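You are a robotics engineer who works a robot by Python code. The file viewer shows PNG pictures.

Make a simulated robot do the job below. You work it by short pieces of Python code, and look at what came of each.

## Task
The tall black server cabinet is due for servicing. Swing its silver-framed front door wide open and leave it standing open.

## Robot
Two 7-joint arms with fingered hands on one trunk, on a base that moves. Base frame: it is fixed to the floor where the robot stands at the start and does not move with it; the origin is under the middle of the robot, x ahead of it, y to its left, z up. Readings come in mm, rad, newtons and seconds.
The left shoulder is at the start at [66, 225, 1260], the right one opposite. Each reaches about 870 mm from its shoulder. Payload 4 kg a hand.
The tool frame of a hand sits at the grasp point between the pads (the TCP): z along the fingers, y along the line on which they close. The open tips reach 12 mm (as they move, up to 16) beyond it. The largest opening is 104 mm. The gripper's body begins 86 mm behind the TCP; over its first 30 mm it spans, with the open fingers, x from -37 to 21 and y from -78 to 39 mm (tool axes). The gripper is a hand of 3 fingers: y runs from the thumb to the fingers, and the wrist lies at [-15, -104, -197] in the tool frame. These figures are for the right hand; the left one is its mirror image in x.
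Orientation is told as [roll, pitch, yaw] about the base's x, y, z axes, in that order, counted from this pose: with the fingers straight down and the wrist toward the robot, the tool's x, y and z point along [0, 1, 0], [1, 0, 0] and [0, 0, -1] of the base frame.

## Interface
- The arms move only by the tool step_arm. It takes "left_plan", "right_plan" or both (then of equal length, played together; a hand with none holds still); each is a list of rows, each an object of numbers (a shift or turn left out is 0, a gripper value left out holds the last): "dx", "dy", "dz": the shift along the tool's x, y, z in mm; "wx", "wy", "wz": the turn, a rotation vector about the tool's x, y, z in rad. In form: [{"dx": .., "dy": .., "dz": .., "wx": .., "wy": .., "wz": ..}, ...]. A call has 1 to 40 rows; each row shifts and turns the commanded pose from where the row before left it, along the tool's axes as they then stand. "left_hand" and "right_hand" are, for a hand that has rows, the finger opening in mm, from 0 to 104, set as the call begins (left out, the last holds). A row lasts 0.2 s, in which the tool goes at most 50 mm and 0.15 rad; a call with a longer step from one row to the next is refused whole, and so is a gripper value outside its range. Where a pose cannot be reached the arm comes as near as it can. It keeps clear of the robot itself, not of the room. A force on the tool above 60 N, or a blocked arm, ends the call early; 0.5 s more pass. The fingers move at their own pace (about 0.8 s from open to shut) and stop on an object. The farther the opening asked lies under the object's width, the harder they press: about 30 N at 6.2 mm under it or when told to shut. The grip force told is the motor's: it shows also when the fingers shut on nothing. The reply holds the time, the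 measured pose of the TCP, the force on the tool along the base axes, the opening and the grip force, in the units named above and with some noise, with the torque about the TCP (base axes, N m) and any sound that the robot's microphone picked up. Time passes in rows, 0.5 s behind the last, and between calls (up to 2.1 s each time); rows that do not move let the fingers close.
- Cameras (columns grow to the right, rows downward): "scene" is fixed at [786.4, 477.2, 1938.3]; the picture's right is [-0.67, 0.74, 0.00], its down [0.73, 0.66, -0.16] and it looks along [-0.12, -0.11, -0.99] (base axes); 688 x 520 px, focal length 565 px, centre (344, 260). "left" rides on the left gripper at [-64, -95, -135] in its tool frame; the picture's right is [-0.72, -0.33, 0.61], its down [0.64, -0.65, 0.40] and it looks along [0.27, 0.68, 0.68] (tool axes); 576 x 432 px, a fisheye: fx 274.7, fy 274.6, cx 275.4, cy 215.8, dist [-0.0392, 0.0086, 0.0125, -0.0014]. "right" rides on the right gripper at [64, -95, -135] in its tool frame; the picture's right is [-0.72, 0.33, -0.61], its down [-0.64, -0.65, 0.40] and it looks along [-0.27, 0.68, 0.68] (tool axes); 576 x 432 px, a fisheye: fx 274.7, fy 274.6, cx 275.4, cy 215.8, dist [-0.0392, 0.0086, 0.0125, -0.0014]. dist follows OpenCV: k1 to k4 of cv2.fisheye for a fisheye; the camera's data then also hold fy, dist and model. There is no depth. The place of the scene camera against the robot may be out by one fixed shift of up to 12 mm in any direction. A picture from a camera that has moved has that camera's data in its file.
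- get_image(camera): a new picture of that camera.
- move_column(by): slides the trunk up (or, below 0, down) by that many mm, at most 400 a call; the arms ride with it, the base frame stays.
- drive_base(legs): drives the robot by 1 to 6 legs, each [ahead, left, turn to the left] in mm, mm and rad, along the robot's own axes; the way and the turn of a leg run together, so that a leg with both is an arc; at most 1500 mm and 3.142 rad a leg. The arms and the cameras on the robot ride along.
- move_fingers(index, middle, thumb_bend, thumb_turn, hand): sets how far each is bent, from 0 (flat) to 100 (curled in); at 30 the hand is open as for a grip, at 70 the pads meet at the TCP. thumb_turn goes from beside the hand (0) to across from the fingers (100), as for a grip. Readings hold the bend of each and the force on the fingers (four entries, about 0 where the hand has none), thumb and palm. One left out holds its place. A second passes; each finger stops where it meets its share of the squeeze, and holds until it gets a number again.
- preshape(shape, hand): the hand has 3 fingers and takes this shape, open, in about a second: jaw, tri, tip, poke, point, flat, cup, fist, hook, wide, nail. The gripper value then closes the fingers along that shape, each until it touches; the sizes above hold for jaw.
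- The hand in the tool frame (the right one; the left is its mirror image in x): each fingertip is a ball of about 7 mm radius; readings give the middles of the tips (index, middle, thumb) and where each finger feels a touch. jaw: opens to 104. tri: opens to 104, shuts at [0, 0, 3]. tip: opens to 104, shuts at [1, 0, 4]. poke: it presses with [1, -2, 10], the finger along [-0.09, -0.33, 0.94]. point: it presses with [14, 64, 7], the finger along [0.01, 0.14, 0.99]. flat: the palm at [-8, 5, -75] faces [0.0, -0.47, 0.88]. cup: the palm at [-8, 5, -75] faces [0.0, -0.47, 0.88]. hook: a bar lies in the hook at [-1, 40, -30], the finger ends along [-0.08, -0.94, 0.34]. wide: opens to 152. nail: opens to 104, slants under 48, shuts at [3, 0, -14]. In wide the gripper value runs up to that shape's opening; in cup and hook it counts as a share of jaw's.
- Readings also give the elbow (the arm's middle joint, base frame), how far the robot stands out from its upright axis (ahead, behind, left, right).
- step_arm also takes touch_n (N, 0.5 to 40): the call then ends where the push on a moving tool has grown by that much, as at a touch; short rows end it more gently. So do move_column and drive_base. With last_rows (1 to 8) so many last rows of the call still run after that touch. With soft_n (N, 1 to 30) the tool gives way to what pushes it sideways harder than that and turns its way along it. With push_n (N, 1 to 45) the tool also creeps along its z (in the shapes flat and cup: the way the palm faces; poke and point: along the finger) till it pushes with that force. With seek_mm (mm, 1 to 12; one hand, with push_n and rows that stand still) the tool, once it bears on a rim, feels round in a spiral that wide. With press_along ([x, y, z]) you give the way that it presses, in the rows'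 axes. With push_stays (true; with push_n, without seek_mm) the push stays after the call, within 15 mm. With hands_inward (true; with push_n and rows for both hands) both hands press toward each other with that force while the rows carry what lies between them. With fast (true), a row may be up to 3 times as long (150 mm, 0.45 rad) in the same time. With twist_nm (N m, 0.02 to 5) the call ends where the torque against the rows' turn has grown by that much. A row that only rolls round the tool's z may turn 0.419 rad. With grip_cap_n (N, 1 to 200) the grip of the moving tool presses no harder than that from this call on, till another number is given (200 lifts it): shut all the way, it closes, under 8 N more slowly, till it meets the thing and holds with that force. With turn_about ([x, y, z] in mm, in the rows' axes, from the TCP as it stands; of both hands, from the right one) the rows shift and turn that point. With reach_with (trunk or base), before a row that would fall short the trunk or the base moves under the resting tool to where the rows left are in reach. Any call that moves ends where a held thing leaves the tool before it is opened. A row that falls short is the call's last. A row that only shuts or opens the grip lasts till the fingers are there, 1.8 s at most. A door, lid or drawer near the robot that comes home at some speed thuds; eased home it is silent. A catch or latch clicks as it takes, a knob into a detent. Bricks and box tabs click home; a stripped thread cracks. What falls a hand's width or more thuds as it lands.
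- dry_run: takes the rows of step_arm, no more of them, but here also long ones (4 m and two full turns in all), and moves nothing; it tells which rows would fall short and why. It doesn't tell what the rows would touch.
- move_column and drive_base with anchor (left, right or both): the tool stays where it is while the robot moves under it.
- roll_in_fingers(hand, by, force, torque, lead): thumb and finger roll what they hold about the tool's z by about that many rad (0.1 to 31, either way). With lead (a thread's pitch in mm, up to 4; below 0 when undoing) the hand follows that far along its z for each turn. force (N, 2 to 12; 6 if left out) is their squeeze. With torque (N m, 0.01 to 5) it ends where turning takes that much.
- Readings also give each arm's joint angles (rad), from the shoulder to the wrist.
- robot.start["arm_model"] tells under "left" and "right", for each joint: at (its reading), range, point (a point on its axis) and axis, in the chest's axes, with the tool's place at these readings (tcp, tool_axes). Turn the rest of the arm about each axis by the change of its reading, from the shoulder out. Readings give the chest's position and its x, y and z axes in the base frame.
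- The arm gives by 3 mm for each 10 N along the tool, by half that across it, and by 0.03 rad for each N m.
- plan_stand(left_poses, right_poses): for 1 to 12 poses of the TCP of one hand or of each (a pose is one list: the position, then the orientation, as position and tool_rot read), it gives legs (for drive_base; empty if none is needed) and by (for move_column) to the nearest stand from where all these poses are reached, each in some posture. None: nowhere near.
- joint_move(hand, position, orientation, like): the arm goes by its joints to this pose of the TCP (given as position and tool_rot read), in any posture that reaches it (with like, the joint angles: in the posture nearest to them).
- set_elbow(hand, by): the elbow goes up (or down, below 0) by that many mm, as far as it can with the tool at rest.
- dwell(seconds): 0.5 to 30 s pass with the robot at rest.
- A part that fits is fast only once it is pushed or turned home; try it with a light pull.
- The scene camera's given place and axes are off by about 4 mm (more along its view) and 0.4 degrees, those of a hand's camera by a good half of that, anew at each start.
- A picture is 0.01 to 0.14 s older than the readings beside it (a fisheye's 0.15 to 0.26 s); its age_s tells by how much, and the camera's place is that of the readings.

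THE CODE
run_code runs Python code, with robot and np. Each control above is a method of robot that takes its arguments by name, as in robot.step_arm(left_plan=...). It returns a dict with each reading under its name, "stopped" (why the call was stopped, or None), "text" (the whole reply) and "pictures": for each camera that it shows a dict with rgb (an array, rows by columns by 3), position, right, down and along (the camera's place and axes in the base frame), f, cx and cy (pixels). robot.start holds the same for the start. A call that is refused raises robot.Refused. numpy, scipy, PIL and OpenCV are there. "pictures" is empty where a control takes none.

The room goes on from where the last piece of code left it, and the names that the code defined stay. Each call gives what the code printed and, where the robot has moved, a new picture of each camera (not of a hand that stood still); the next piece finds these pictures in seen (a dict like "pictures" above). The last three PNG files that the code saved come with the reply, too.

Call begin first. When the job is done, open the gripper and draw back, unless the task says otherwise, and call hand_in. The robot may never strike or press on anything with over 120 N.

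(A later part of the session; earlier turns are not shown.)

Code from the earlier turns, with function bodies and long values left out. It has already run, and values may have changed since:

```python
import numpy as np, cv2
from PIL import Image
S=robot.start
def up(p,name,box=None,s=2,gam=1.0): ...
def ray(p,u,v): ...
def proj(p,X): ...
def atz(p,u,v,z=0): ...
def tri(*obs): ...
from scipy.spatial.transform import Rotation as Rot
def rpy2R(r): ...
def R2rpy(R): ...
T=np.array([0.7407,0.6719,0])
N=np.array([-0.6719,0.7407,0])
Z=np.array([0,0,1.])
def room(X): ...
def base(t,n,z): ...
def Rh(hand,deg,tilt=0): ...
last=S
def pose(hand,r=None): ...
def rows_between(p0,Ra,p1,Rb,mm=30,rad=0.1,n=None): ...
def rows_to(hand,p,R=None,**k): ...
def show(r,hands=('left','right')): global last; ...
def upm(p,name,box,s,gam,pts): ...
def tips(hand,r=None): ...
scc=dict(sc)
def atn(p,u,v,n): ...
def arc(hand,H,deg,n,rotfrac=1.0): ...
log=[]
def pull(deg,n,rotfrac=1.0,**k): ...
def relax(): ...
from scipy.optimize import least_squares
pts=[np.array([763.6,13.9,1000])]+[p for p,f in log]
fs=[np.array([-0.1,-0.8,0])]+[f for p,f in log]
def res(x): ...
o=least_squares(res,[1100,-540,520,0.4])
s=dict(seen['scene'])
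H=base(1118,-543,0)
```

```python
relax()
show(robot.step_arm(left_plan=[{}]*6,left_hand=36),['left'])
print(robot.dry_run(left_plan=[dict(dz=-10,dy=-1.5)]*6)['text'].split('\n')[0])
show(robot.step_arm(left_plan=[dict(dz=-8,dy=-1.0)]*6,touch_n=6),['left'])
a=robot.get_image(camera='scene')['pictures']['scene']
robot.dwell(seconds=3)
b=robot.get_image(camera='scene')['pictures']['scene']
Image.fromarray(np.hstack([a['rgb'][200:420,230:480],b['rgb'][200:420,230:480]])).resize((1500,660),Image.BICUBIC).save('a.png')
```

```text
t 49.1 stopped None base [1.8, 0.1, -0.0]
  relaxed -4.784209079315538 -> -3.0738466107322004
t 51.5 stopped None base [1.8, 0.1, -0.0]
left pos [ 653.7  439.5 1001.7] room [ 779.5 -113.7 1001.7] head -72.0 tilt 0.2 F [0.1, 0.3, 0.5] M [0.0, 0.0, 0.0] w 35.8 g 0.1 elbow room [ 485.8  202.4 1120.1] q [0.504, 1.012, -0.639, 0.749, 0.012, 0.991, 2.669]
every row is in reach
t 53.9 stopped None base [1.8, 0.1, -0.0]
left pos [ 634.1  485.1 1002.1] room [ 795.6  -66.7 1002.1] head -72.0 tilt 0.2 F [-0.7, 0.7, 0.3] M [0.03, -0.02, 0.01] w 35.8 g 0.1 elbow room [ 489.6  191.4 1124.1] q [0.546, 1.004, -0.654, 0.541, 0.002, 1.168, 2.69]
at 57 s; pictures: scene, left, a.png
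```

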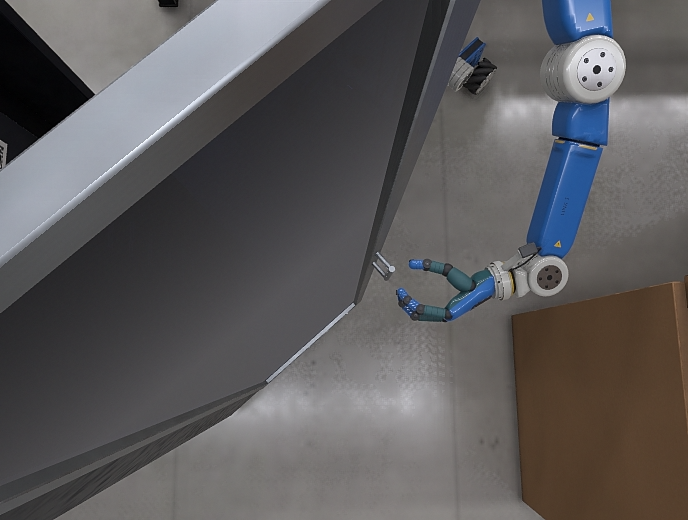

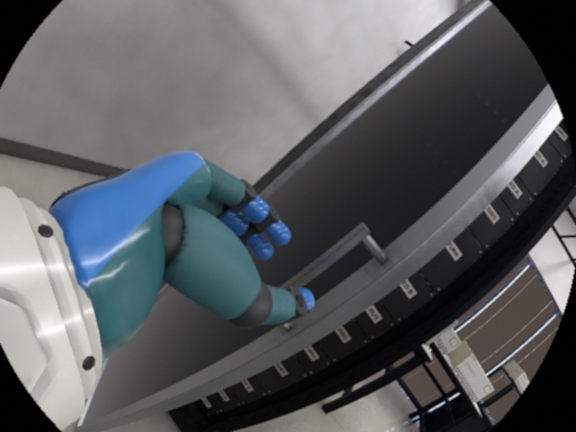

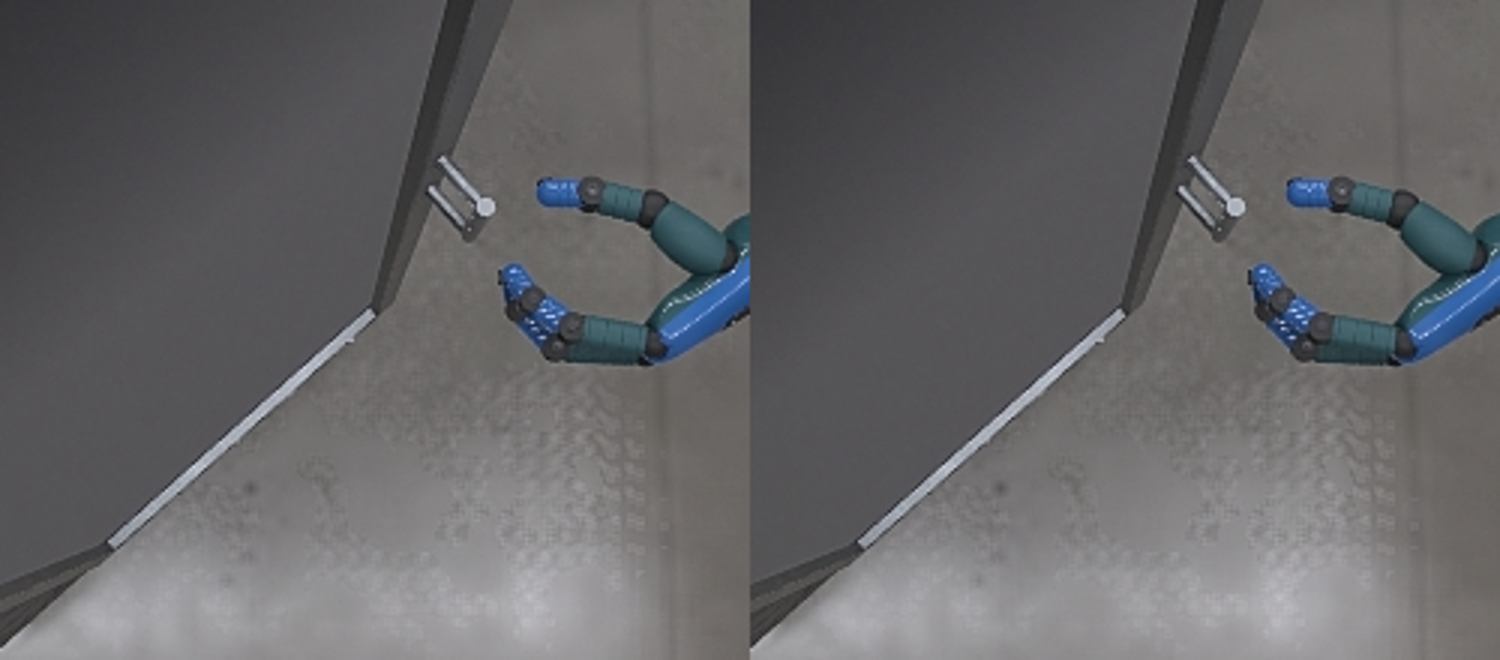

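```python
p0,Ra=pose('left')
w1=base(700,-10,1000);R1=Rh('left',-60)
w2=np.array([430,200,920.]);R2=Rh('left',-35,10)
rows=rows_between(p0,Ra,w1,R1,mm=15)+rows_between(w1,R1,w2,R2,mm=20)
d=robot.dry_run(left_plan=rows)['text'];print(len(rows),d)
if 'every row' in d:
    show(robot.step_arm(left_plan=rows));print(last['stands out'],last['left_elbow'])
```

```text
23 every row is in reach
left fingertips at the last pose, as now bent (base frame): [[448.0, 216.0, 924.0], [446.0, 218.0, 907.0], [418.0, 176.0, 918.0]]
t 62.6 stopped None base [1.8, 0.1, -0.0]
left pos [428.1 197.9 919.7] room [ 450.1 -141.1  919.7] head -34.9 tilt 9.7 F [0.1, -0.5, 0.5] M [0.01, -0.01, 0.03] w 35.9 g 0.0 elbow room [ 62.7 233.9 988.5] q [-0.672, 0.031, -0.161, 2.155, -0.08, -0.073, 1.541]
right pos [ 439.2 -232.6 1118.9] room [ 169.  -467.4 1118.9] head 0.0 tilt 90.0 F [0.2, 0.0, 0.6] M [-0.03, 0.0, 0.0] w 103.6 g 0.0 elbow room [-219.3 -513.4 1287.3] q [0.752, 1.546, -0.504, 2.508, -1.965, 1.396, -1.941]
[515.0, 334.0, 301.0, 593.0] [-110.7, 215.4, 988.5]
at 63 s; pictures: scene, left
```

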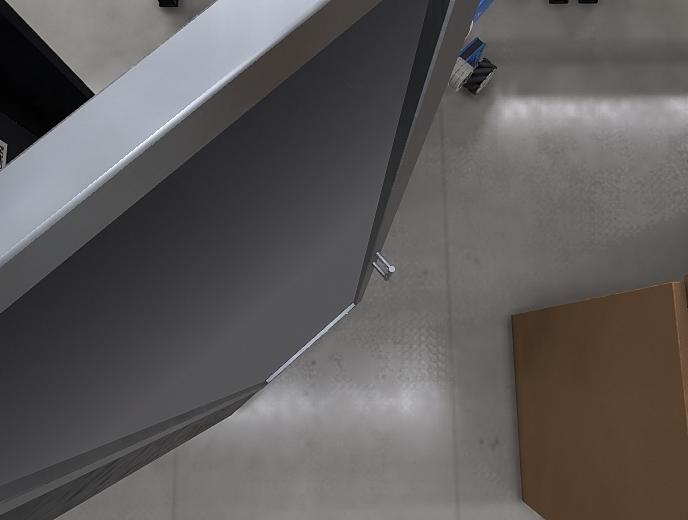

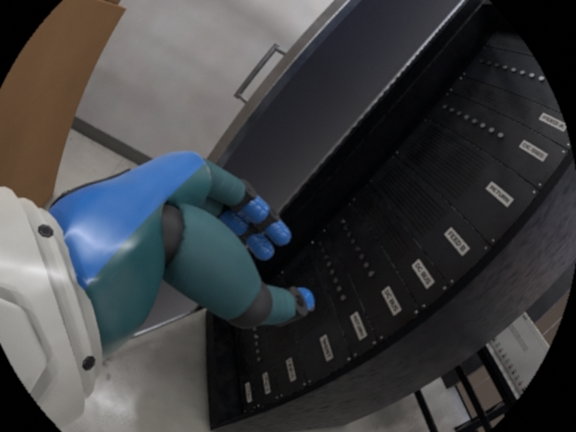

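```python
show(robot.drive_base(legs=[[0,0,0.7365]]))
print(last['robot x, y, heading'],last['stands out'])
```

```text
t 65.1 stopped None base [3.6, -0.4, 0.742]
left pos [184.1 434.9 918.6] room [428.6 198.4 918.6] head 7.5 tilt 9.8 F [0.7, 0.2, -0.2] M [0.03, 0.02, 0.0] w 35.9 g 0.1 elbow room [-112.8  214.6  989.6] q [-0.67, 0.031, -0.159, 2.154, -0.082, -0.075, 1.541]
right pos [ 481.9  123.3 1118.9] room [ 439.8 -232.5 1118.9] head -137.7 tilt 89.9 F [0.1, -0.6, -0.3] M [0.0, 0.01, 0.03] w 103.6 g 0.1 elbow room [ 180.2 -528.7 1287.4] q [0.752, 1.546, -0.504, 2.508, -1.965, 1.398, -1.941]
[3.6, -0.4, 0.742] [515.0, 333.0, 306.0, 593.0]
at 65 s; pictures: scene, right, left
```

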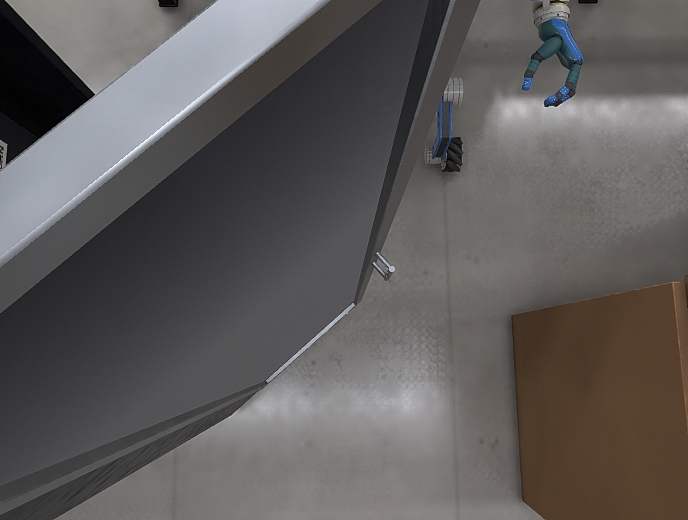

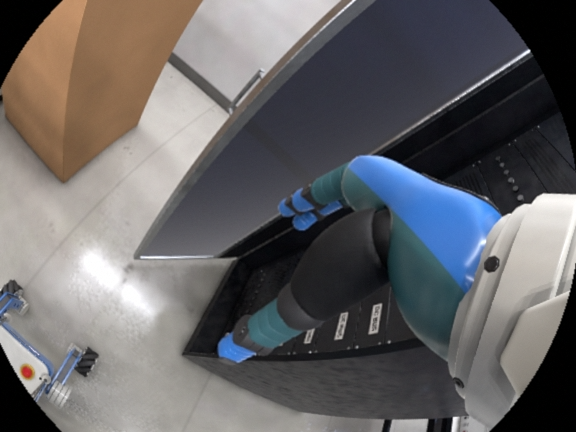

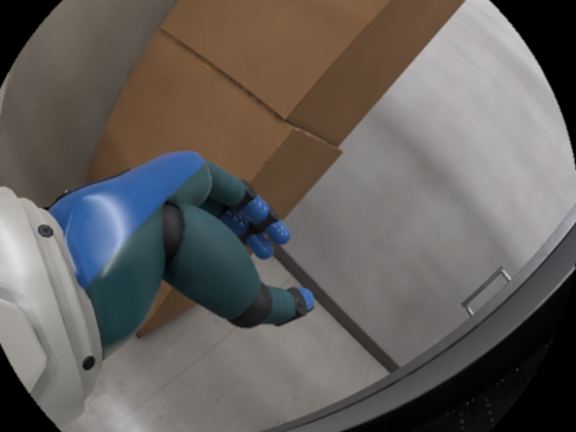

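```python
AM=S['arm_model']
def fk(hand,q,r=None):
    r=r or last;m=AM[hand]
    Rc=np.array(r['chest axes']).T;pc=np.array(r['chest position'])
    R=np.eye(3);t=np.zeros(3);pts=[]
    for i in range(7):
        P=np.array(m['point'][i]);a=np.array(m['axis'][i]);a=a/np.linalg.norm(a)
        pts.append(pc+Rc@(R@P+t))
        Q=Rot.from_rotvec(a*(q[i]-m['at'][i])).as_matrix()
        t=R@(P-Q@P)+t;R=R@Q
    return pc+Rc@(R@np.array(m['tcp'])+t),Rc@R@np.array(m['tool_axes']).T,pts
p,R,pts=fk('right',last['right_joint angles']);print(p,pose('right')[0])
def ik(hand,p,R,q0,w=3,r=None):
    rg=np.array(AM[hand]['range'])
    def f(q):
        pp,RR,_=fk(hand,q,r)
        return np.r_[pp-p,300*Rot.from_matrix(RR.T@R).as_rotvec(),w*(q-q0)]
    o=least_squares(f,np.clip(q0,rg[:,0]+.01,rg[:,1]-.01),bounds=(rg[:,0],rg[:,1]));return o.x,np.abs(o.fun[:6]).max()
tp=base(500,-170,950);tR=Rh('right',42.2+32,10)
qc=np.array(last['right_joint angles'])
for q0 in ([-.4,.1,0,2,0,0,1.5],[-.4,.1,0,2,0,0,-1.5],[-.4,.1,0,2,-2,0.3,-2.5]):
    q,e=ik('right',tp,tR,np.array(q0,float));print(np.round(q,2).tolist(),e)
    if e<3:
        for s_ in np.linspace(0,1,6):
            p,R,pts=fk('right',qc+(q-qc)*s_);print('   ',room(p),room(pts[3]),room(pts[5]))
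```

```text
[ 481.7  120.  1120.3] [ 481.9  123.3 1118.9]
[-0.48, -0.19, -0.15, 2.12, -0.16, -0.25, 1.41] 0.016561347773691417
    [ 437.4 -234.7 1120.3] [ 182.4 -532.8 1286.1] [ 333.  -250.5 1317.5]
    [ 383.   -63.7 1113.4] [ 205.2 -510.1 1168.2] [ 358.2 -239.4 1249.7]
    [ 400.6   -9.2 1191.8] [ 173.9 -457.1 1053.9] [ 365.  -229.4 1176.4]
    [ 478.7  -59.5 1195.2] [ 103.3 -375.1  972.6] [ 353.  -219.2 1101.8]
    [ 523.7 -129.8 1093.4] [  20.9 -271.   942. ] [ 322.9 -205.7 1030.8]
    [ 500. -170.  950.] [ -42.4 -157.3  963.2] [ 277.8 -185.7  969.2]
[-0.5, -0.4, -0.04, 2.12, 0.5, -0.29, 0.61] 0.1796439351591713
    [ 437.4 -234.7 1120.3] [ 182.4 -532.8 1286.1] [ 333.  -250.5 1317.5]
    [ 355.8  -48.4 1129.8] [ 209.1 -504.4 1157.3] [ 358.4 -235.8 1251.7]
    [ 376.7  -13.  1250.1] [ 174.7 -438.9 1035.6] [ 366.2 -225.5 1180.9]
    [ 486.2 -104.5 1249.1] [  99.2 -340.1  956.8] [ 355.7 -217.3 1106.8]
    [ 537.8 -177.9 1097.7] [  18.3 -219.9  939.8] [ 325.5 -206.2 1033.5]
    [ 500.  -170.1  949.9] [-31.1 -97.2 980.7] [ 277.7 -185.8  969. ]
[-0.5, -0.4, -0.04, 2.12, -2.64, 0.29, -2.53] 0.0757072708389839
    [ 437.4 -234.7 1120.3] [ 182.4 -532.8 1286.1] [ 333.  -250.5 1317.5]
    [ 451.1 -122.5 1082.6] [ 209.1 -504.4 1157.3] [ 358.4 -235.8 1251.7]
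    [ 465.7  -52.5 1079.9] [ 174.7 -438.9 1035.6] [ 366.2 -225.4 1180.9]
    [ 495.5  -45.3 1076.9] [  99.2 -340.1  956.9] [ 355.6 -217.3 1106.9]
    [ 519.5  -94.9 1036. ] [  18.3 -219.9  939.8] [ 325.5 -206.2 1033.7]
    [ 500.  -170.1  950. ] [-31.1 -97.2 980.7] [ 277.7 -185.8  969.2]
at 65 s; pictures: none, as the robot has not moved
```

```python
show(robot.step_arm(right_plan=[{}]*4,right_hand=2),['right'])
tp=base(520,-230,960);tR=Rh('right',42.2+20,10)
q,e=ik('right',tp,tR,np.array([-.4,.2,0,2,0,0,1.5]));print(np.round(q,2).tolist(),e)
for s_ in np.linspace(0,1,6):
    p,R,pts=fk('right',qc+(q-qc)*s_);print('   ',room(p),room(pts[3]),room(pts[5]))
show(robot.joint_move(hand='right',position=tp.tolist(),orientation=R2rpy(tR).tolist(),like=q.tolist()))
print(last['stands out'])
```

```text
t 70.5 stopped None base [3.6, -0.4, 0.74]
right pos [ 480.7  123.2 1120.6] room [ 438.8 -231.7 1120.6] head -137.7 tilt 89.9 F [0.3, 0.0, -0.7] M [-0.03, 0.01, 0.0] w 0.1 g 30.2 elbow room [ 184.6 -529.1 1288.9] q [0.757, 1.545, -0.503, 2.51, -1.962, 1.401, -1.939]
[-0.4, -0.38, 0.02, 2.11, -0.27, -0.26, 1.41] 0.034198275420477306
    [ 437.4 -234.7 1120.3] [ 182.1 -532.5 1286.2] [ 333.  -250.4 1317.5]
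    [ 391.7  -55.7 1131.9] [ 212.2 -504.2 1161.6] [ 359.4 -236.  1260.2]
    [ 414.5  -11.1 1230. ] [ 185.7 -440.2 1042.4] [ 371.7 -228.  1196.4]
    [ 499.7  -86.3 1242.6] [ 119.2 -344.4  961.1] [ 367.9 -224.  1125.5]
    [ 550.  -181.  1129.5] [  43.3 -227.9  936.9] [ 344.  -217.2 1050.3]
    [ 520. -230.  960.] [  -8.8 -107.9  969.4] [ 299.3 -199.1  979.2]
t 76.0 stopped None base [3.6, -0.4, 0.74]
left pos [183.5 436.6 919.7] room [429.3 200.1 919.7] head 7.3 tilt 9.8 F [0.4, 1.0, 0.2] M [0.0, -0.03, 0.01] w 35.9 g 0.0 elbow room [-109.8  214.6  989.1] q [-0.67, 0.031, -0.159, 2.155, -0.082, -0.077, 1.541]
right pos [538.9 178.9 959.9] room [ 519.4 -229.6  959.9] head 62.1 tilt 10.2 F [-0.2, 0.3, -0.6] M [-0.02, -0.01, 0.02] w 0.1 g 30.0 elbow room [ -19.3 -212.2  947.4] q [-0.375, -0.01, -0.173, 2.117, -0.866, -0.478, 2.269]
[535.0, 332.0, 306.0, 300.0]
at 76 s; pictures: scene, right
```

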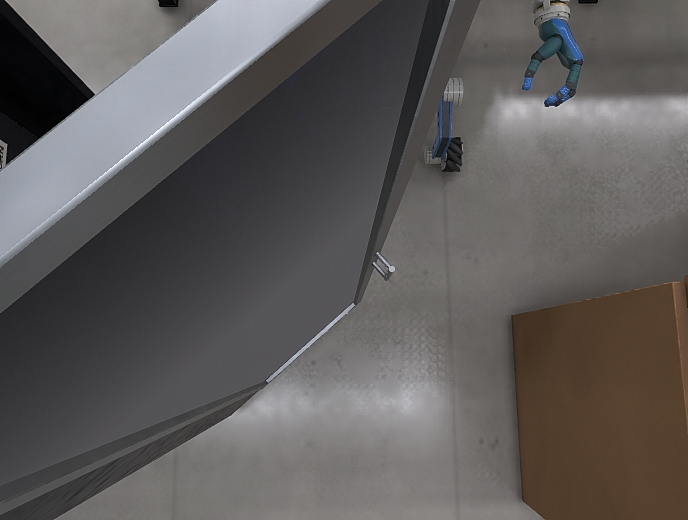

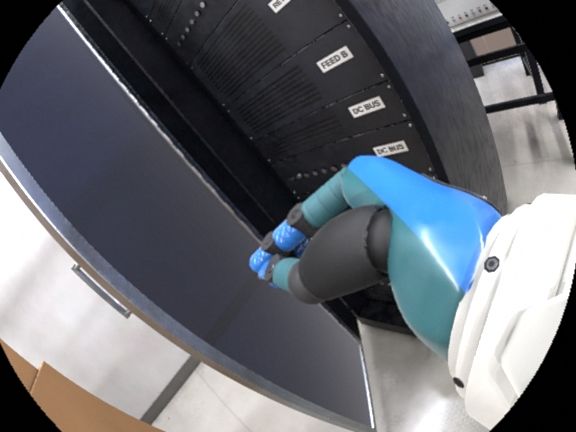

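```python
def dp(th,u,v,z):
    a=np.radians(th)
    return H+u*(-np.cos(a)*T+np.sin(a)*N)+v*(np.sin(a)*T+np.cos(a)*N)+z*Z
def door_angle(p):
    d=room(p-H);return np.degrees(np.arctan2(d[1],-d[0]))
print('handle top now',door_angle(atz(scc,392,268.8,1058))-5.1, np.linalg.norm((atz(scc,392,268.8,1058)-H)[:2]))
show(robot.drive_base(legs=[[170,0,0]]),['right'])
rows=rows_to('right',dp(47.5,515,-70,1080),Rh('right',42.2+28,5),mm=15)
print(robot.dry_run(right_plan=rows)['text'].split('\n')[0])
show(robot.step_arm(right_plan=rows),['right'])
rows=rows_to('right',dp(47.5,515,-15,1080),mm=3)
show(robot.step_arm(right_plan=rows,touch_n=4),['right'])
print(last['right_finger forces'],last.get('right_touch'))
```

```text
handle top now 48.45500518038324 556.4984255939174
t 78.2 stopped None base [121.9, 113.0, 0.739]
right pos [662.  290.4 961.2] room [ 685.5 -229.7  961.2] head 62.4 tilt 10.0 F [0.6, -0.2, -0.6] M [-0.01, 0.02, 0.0] w 0.1 g 30.1 elbow room [ 145.4 -216.8  948.8] q [-0.374, -0.009, -0.171, 2.117, -0.862, -0.478, 2.269]
every row is in reach
t 81.1 stopped None base [121.8, 112.9, 0.74]
right pos [ 674.7  328.3 1078.7] room [ 720.3 -210.2 1078.7] head 69.8 tilt 4.9 F [-0.2, -0.6, 0.3] M [-0.01, -0.01, 0.01] w 0.1 g 29.9 elbow room [ 221.6 -317.6  950.4] q [-0.126, 0.314, -0.239, 2.304, -0.538, -0.801, 2.241]
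t 85.9 stopped None base [121.8, 112.9, 0.739]
right pos [ 679.2  378.4 1081.3] room [ 757.3 -176.1 1081.3] head 69.8 tilt 5.0 F [0.5, -0.8, 0.3] M [-0.03, 0.0, 0.02] w 0.1 g 29.8 elbow room [ 267.3 -286.5  947.7] q [0.007, 0.23, -0.291, 2.189, -0.602, -0.84, 2.232]
[0.0, 0.0, 0.0, 0.0, 0.0, 0.1] None
at 86 s; pictures: scene, right, left
```

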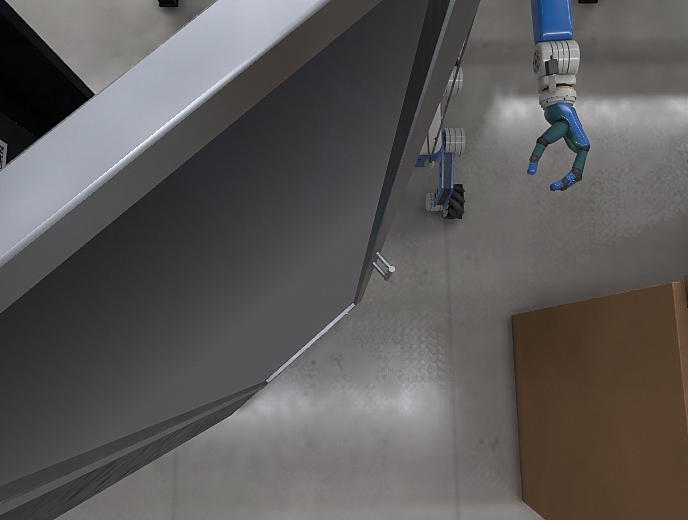

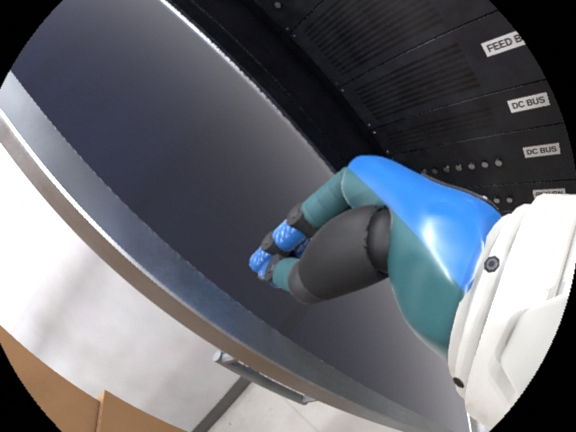

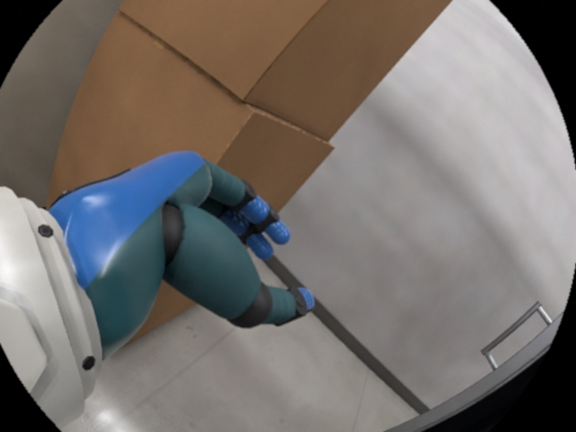

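```python
H=base(1120,-537,0)
def push_rows(th1,r_=520,z=1080,head=None,step=1.0):
    p,R=pose('right');th0=door_angle(p);r0=np.linalg.norm((p-H)[:2]);h0=np.degrees(np.arctan2(R[1,2],R[0,2]));z0=p[2]
    h1=h0 if head is None else 42.2+head
    n=int(np.ceil(abs(th1-th0)/step));rows=[]
    for i in range(1,n+1):
        s=i/n
        p1=dp(th0+(th1-th0)*s,r0+(r_-r0)*s,0,z0+(z-z0)*s);R1=Rh('right',h0+(h1-h0)*s,5)
        rows+=rows_between(p,R,p1,R1,n=1);p,R=p1,R1
    return rows
def push(th1,touch=6,**k):
    rows=push_rows(th1,**k);d=robot.dry_run(right_plan=rows)['text'].split('\n')[0]
    if 'every row' not in d: print(d);return None
    r=robot.step_arm(right_plan=rows,touch_n=touch);show(r,['right'])
    print('  tcp angle %.1f'%door_angle(pose('right')[0]),r['right_finger forces'],r.get('right_touch'))
    return r
def handle_guess(s,th):
    upm(s,'a.png',(250,200,520,440),4,0.8,[])
r=push(68,head=20)
robot.dwell(seconds=1.5)
```

```text
t 94.8 stopped None base [121.8, 112.9, 0.739]
right pos [ 718.7  583.  1078.8] room [ 924.1  -51.1 1078.8] head 62.5 tilt 4.9 F [-0.2, -0.9, 0.3] M [-0.02, 0.01, -0.01] w 0.1 g 30.0 elbow room [ 450.4 -209.5 1008.1] q [0.62, 0.066, -0.473, 1.41, -0.915, -1.025, 2.674]
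  tcp angle 68.0 [0.0, 0.1, 0.0, 0.0, 0.0, 0.0] None
at 96 s; pictures: scene, right
```

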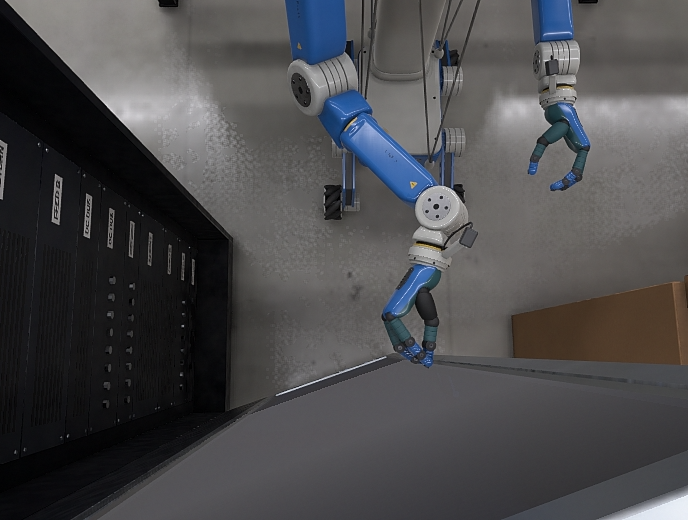

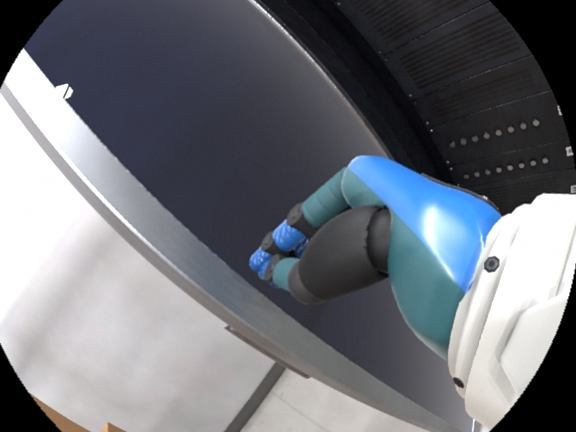

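```python
show(robot.step_arm(right_plan=[dict(dz=-10)]*3),['right'])
show(robot.drive_base(legs=[[250,0,0]],anchor='right'))
print(last['stands out'])
if not last['stopped']:
    r=push(86,head=10)
    robot.dwell(seconds=1.5)
```

```text
t 97.4 stopped None base [121.8, 112.9, 0.74]
right pos [ 706.5  556.  1081.2] room [ 896.9  -62.9 1081.2] head 62.5 tilt 5.1 F [0.1, -0.5, -0.4] M [0.03, 0.01, 0.01] w 0.1 g 30.2 elbow room [ 430.1 -223.2  995.9] q [0.541, 0.098, -0.492, 1.553, -0.894, -1.063, 2.62]
t 103.2 stopped None base [306.4, 280.9, 0.737]
left pos [492.6 717.6 918.7] room [847.  200.5 918.7] head 7.3 tilt 9.8 F [-0.1, -0.2, -0.4] M [-0.01, 0.0, 0.02] w 35.9 g 0.1 elbow room [306.5 218.3 986.7] q [-0.67, 0.031, -0.159, 2.157, -0.082, -0.079, 1.541]
right pos [ 707.6  556.7 1081.7] room [ 898.2  -63.1 1081.7] head 62.5 tilt 5.0 F [0.9, 0.1, 0.1] M [0.01, -0.01, 0.01] w 0.1 g 29.8 elbow room [ 502.4 -262.8  938.8] q [-0.01, 0.19, -0.862, 2.292, -1.192, -1.328, 2.48]
[495.0, 347.0, 306.0, 341.0]
t 112.1 stopped None base [306.3, 280.9, 0.737]
right pos [ 816.4  713.6 1080.9] room [1084.2  -20.  1080.9] head 52.3 tilt 5.1 F [0.0, 0.1, 0.8] M [0.02, 0.02, 0.0] w 0.1 g 30.2 elbow room [ 668.1 -182.3  988.4] q [0.524, -0.021, -0.654, 1.583, -1.087, -1.4, 2.677]
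  tcp angle 86.0 [0.0, 0.1, 0.0, 0.0, 0.1, 0.0] None
at 114 s; pictures: scene, right, left
```

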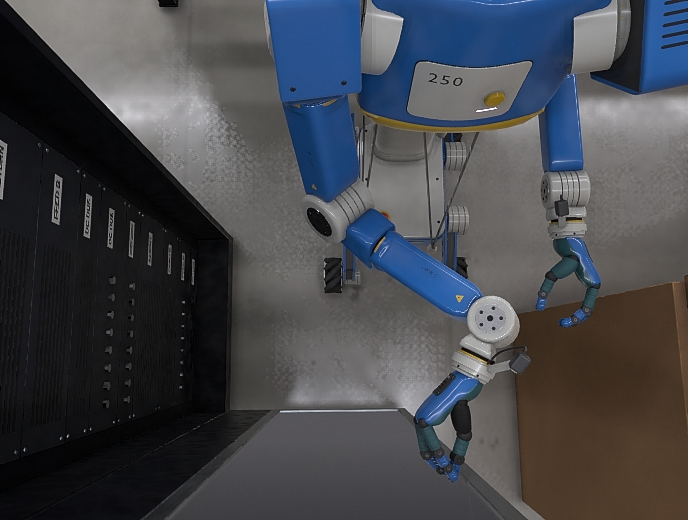

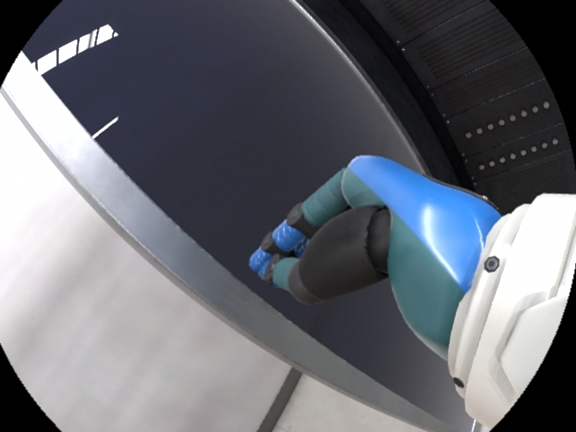

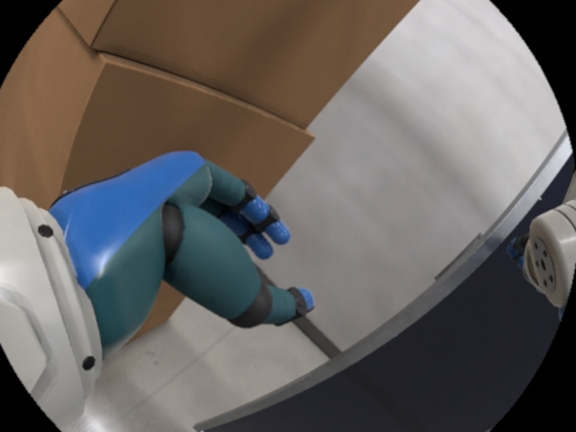

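```python
show(robot.step_arm(right_plan=[dict(dz=-8)]*3),['right'])
show(robot.drive_base(legs=[[220,0,0]],anchor='right'))
print(last['stands out'])
if not last['stopped']:
    r=push(101,head=-5,touch=4,step=0.7)
    robot.dwell(seconds=1.5)
```

```text
t 114.7 stopped None base [306.3, 280.9, 0.737]
right pos [ 801.4  695.2 1082.2] room [1060.7  -23.5 1082.2] head 52.3 tilt 5.1 F [0.2, -0.6, 1.0] M [-0.03, 0.05, 0.03] w 0.1 g 29.8 elbow room [ 653.8 -193.   982.7] q [0.473, 0.0, -0.691, 1.681, -1.098, -1.438, 2.646]
t 119.6 stopped None base [475.9, 430.3, 0.732]
left pos [656.7 865.7 919.9] room [1068.1  200.   919.9] head 7.3 tilt 9.8 F [-0.1, -0.2, -0.2] M [-0.02, -0.01, 0.0] w 35.9 g 0.1 elbow room [532.  212.7 984.9] q [-0.67, 0.031, -0.159, 2.159, -0.08, -0.08, 1.541]
right pos [ 801.5  695.4 1082.3] room [1060.9  -23.4 1082.3] head 52.4 tilt 5.2 F [-0.3, 0.7, 0.2] M [0.02, 0.0, -0.03] w 0.1 g 29.7 elbow room [ 745.3 -224.2  937.6] q [0.084, 0.084, -1.14, 2.189, -1.456, -1.719, 2.517]
[458.0, 339.0, 306.0, 302.0]
t 126.6 stopped None base [475.8, 430.3, 0.732]
right pos [ 919.8  800.1 1078.1] room [1218.9  -25.4 1078.1] head 37.2 tilt 5.3 F [-0.2, 0.2, 1.3] M [-0.02, 0.03, 0.0] w 0.1 g 30.0 elbow room [ 885.9 -175.   991.1] q [0.534, -0.028, -0.859, 1.646, -1.194, -1.868, 2.712]
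  tcp angle 100.9 [0.1, 0.0, 0.0, 0.1, 0.0, 0.0] None
at 128 s; pictures: scene, right, left
```

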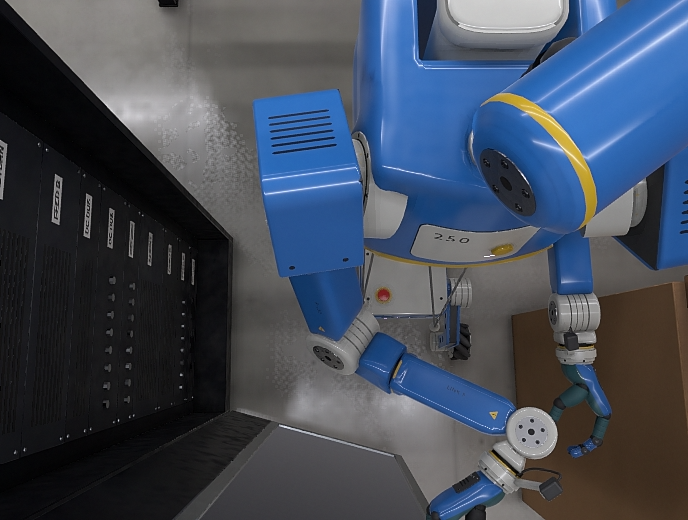

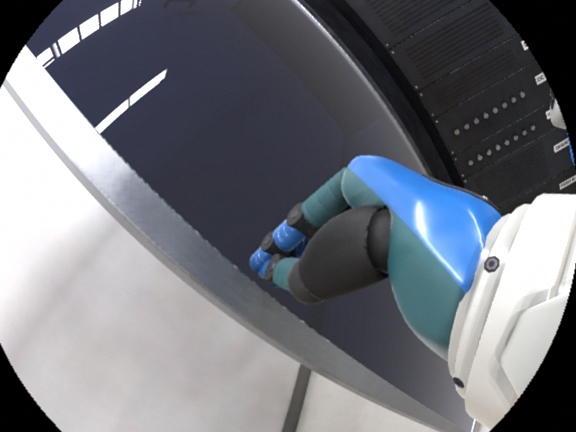

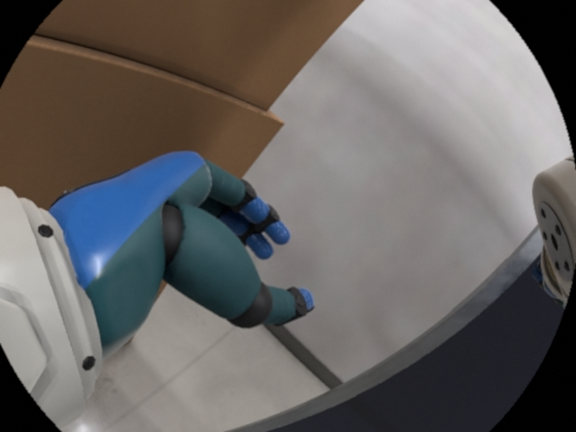

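```python
r=push(116,head=-5,touch=4,step=0.7,r_=505)
if r is not None:
    print(robot.dwell(seconds=1.5)['right_mean force'])
```

```text
t 130.7 stopped stopped in row 9 (right hand): the force on the tool changed by as much as was asked; the commanded pose now lies on the row's line, as far along as the tool got base [475.9, 430.2, 0.732]
right pos [ 960.9  815.6 1078.2] room [1259.7  -41.5 1078.2] head 37.3 tilt 4.7 F [0.7, -0.4, -0.5] M [0.01, 0.0, 0.0] w 0.1 g 30.3 elbow room [ 903.1 -185.7  998.4] q [0.586, -0.005, -0.791, 1.564, -1.133, -1.791, 2.758]
  tcp angle 105.7 [0.1, 0.0, 0.0, 0.0, 0.0, 0.0] None
[-0.4, -0.13, -0.1]
at 132 s; pictures: scene, right
```

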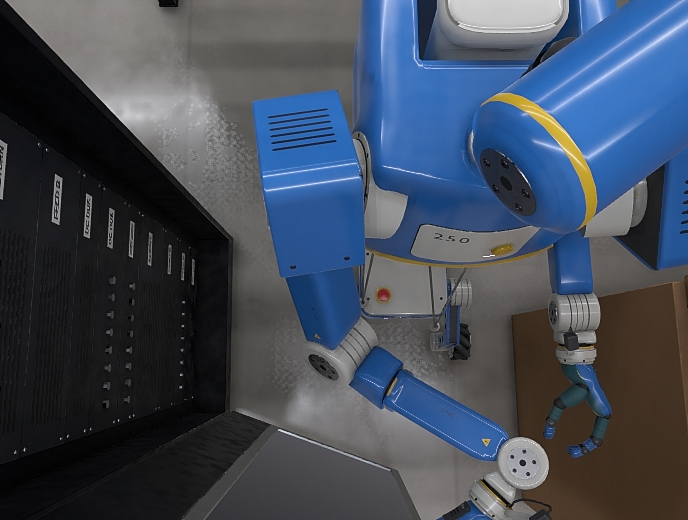

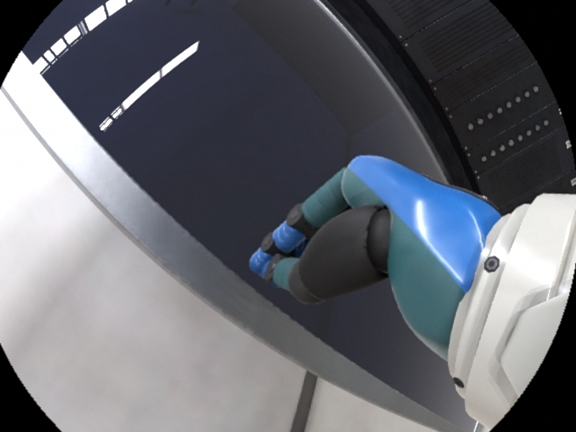

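```python
def bottom(s):
    up(s,'a.png',(220,390,440,520),5,0.7)
p,R=pose('right');a=np.radians(110);v=np.sin(a)*T+np.cos(a)*N
r=robot.step_arm(right_plan=rows_to('right',p+v*12,mm=0.6),touch_n=3.5);show(r,['right'])
print(door_angle(pose('right')[0]),(pose('right')[0]-p)@v,r['right_finger forces'],r.get('right_touch'))
print(robot.dwell(seconds=0.6)['right_mean force'])
s1=robot.get_image(camera='scene')['pictures']['scene'];bottom(s1)
```

```text
t 133.9 stopped stopped in row 6 (right hand): the force on the tool changed by as much as was asked; the commanded pose now lies on the row's line, as far along as the tool got base [475.8, 430.3, 0.732]
right pos [ 960.   817.2 1079.5] room [1260.1  -39.7 1079.5] head 37.3 tilt 4.7 F [-0.8, 1.3, -0.8] M [0.01, -0.05, 0.0] w 0.1 g 29.9 elbow room [ 902.5 -182.   998.5] q [0.588, -0.007, -0.787, 1.56, -1.133, -1.789, 2.758]
105.72789163748985 -0.2283780498733791 [0.0, 0.0, 0.0, 0.1, 0.0, 0.0] None
[-0.82, -0.04, 0.14]
at 134 s; pictures: scene, a.png
```

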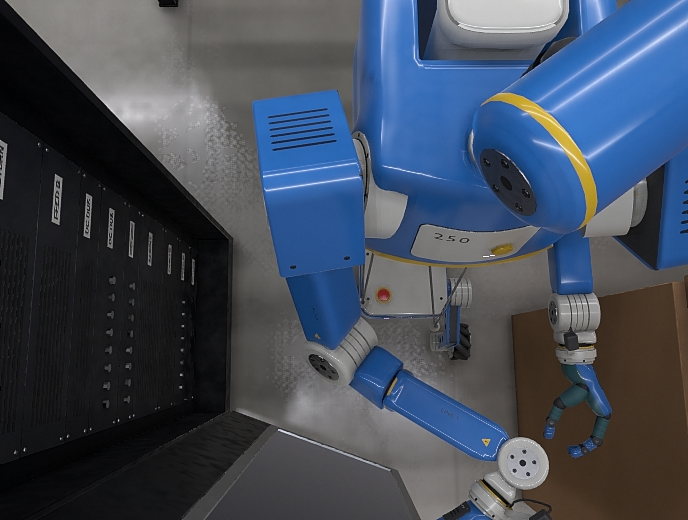

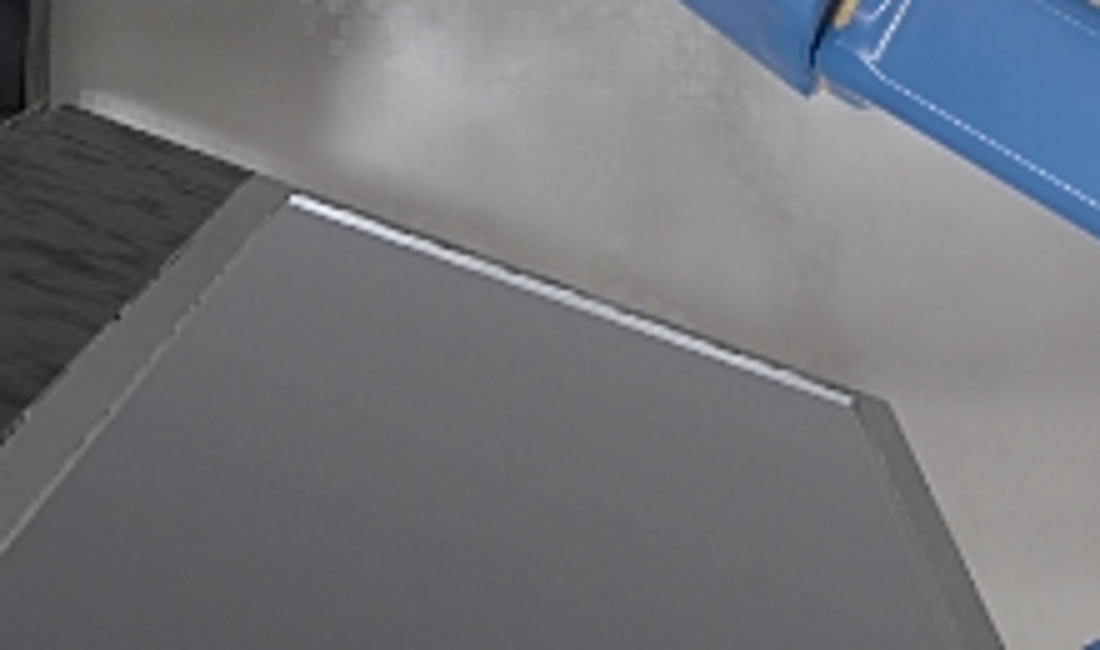

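```python
show(robot.step_arm(right_plan=rows_to('right',base(1170,-130,1060),Rh('right',42.2+8,5),mm=10)),['right'])
show(robot.drive_base(legs=[[-500,0,0]]))
show(robot.step_arm(right_plan=[{}]*5,left_plan=[{}]*5,right_hand=104,left_hand=104))
robot.dwell(seconds=8)
s2=robot.get_image(camera='scene')['pictures']['scene']
Image.fromarray(np.vstack([s1['rgb'][390:520,220:440],s2['rgb'][390:520,220:440]])).resize((880,1040),Image.BICUBIC).save('a.png')
a=room(atz(scc,220+290/5,390+200/5,120));b=room(atz(scc,220+852/5,390+402/5,120))
print('door angle',np.degrees(np.arctan2(b[1]-a[1],-(b[0]-a[0]))))
```

```text
t 137.7 stopped None base [475.8, 430.2, 0.732]
right pos [ 955.   689.7 1059.5] room [1170.8 -130.8 1059.5] head 50.4 tilt 4.9 F [0.4, -0.8, 0.6] M [0.0, -0.02, 0.02] w 0.1 g 30.1 elbow room [ 799.1 -312.8  961.8] q [0.201, 0.358, -0.82, 2.15, -1.077, -1.585, 2.679]
t 141.1 stopped None base [98.4, 94.3, 0.735]
left pos [285.5 526.6 919.1] room [565.3 198.2 919.1] head 7.1 tilt 9.7 F [0.1, -0.2, 0.7] M [0.03, 0.02, 0.01] w 35.9 g 0.0 elbow room [ 26.  213.9 987.4] q [-0.67, 0.031, -0.159, 2.157, -0.08, -0.079, 1.541]
right pos [ 582.8  350.1 1059.5] room [ 666.9 -132.3 1059.5] head 50.0 tilt 4.9 F [0.6, -0.5, 0.2] M [0.03, 0.01, 0.04] w 0.1 g 30.1 elbow room [ 292.8 -313.   962.9] q [0.202, 0.356, -0.82, 2.15, -1.079, -1.585, 2.679]
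t 147.7 stopped None base [98.3, 94.3, 0.735]
left pos [285.6 526.6 920.5] room [565.4 198.2 920.5] head 7.1 tilt 9.8 F [0.2, -0.1, 0.0] M [-0.02, -0.02, 0.0] w 104.2 g 0.0 elbow room [ 26.  213.9 987.4] q [-0.67, 0.031, -0.159, 2.157, -0.082, -0.079, 1.541]
right pos [ 582.2  351.8 1058.6] room [ 667.6 -130.6 1058.6] head 50.0 tilt 5.0 F [-0.3, 0.1, 0.2] M [-0.01, 0.03, 0.03] w 98.3 g 0.1 elbow room [ 293.  -310.9  960.7] q [0.202, 0.354, -0.822, 2.147, -1.08, -1.587, 2.681]
door angle 109.02140578985907
at 156 s; pictures: scene, right, left, a.png
```

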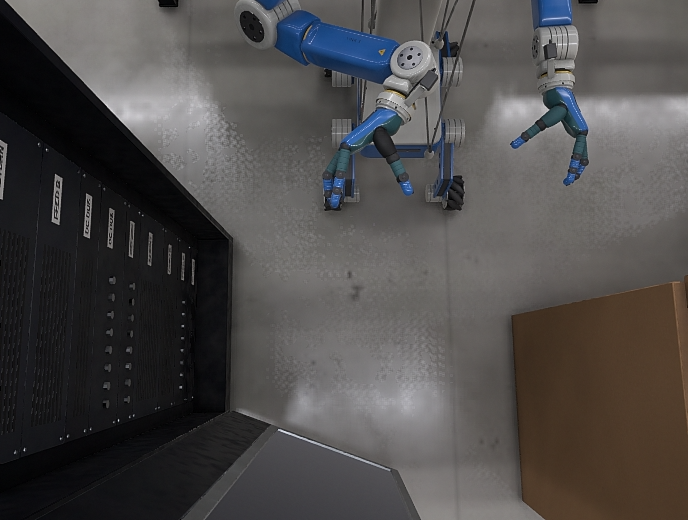

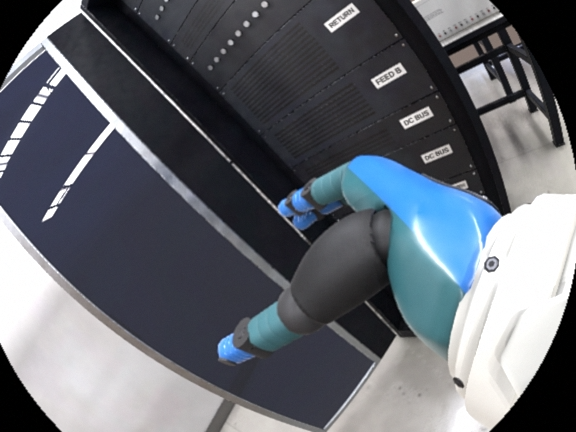

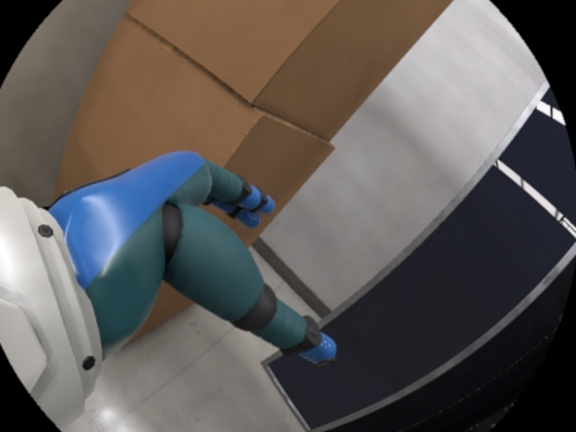

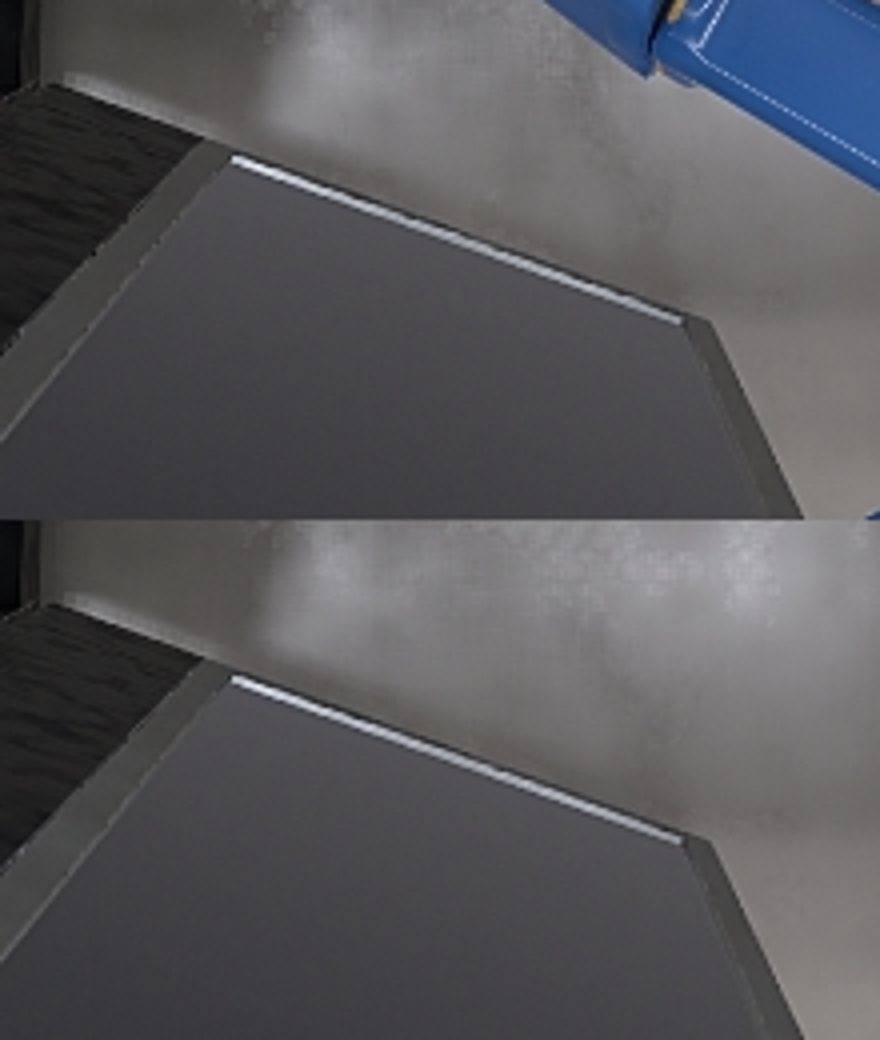

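Request:
hand_in()

```text
Handed in.
```

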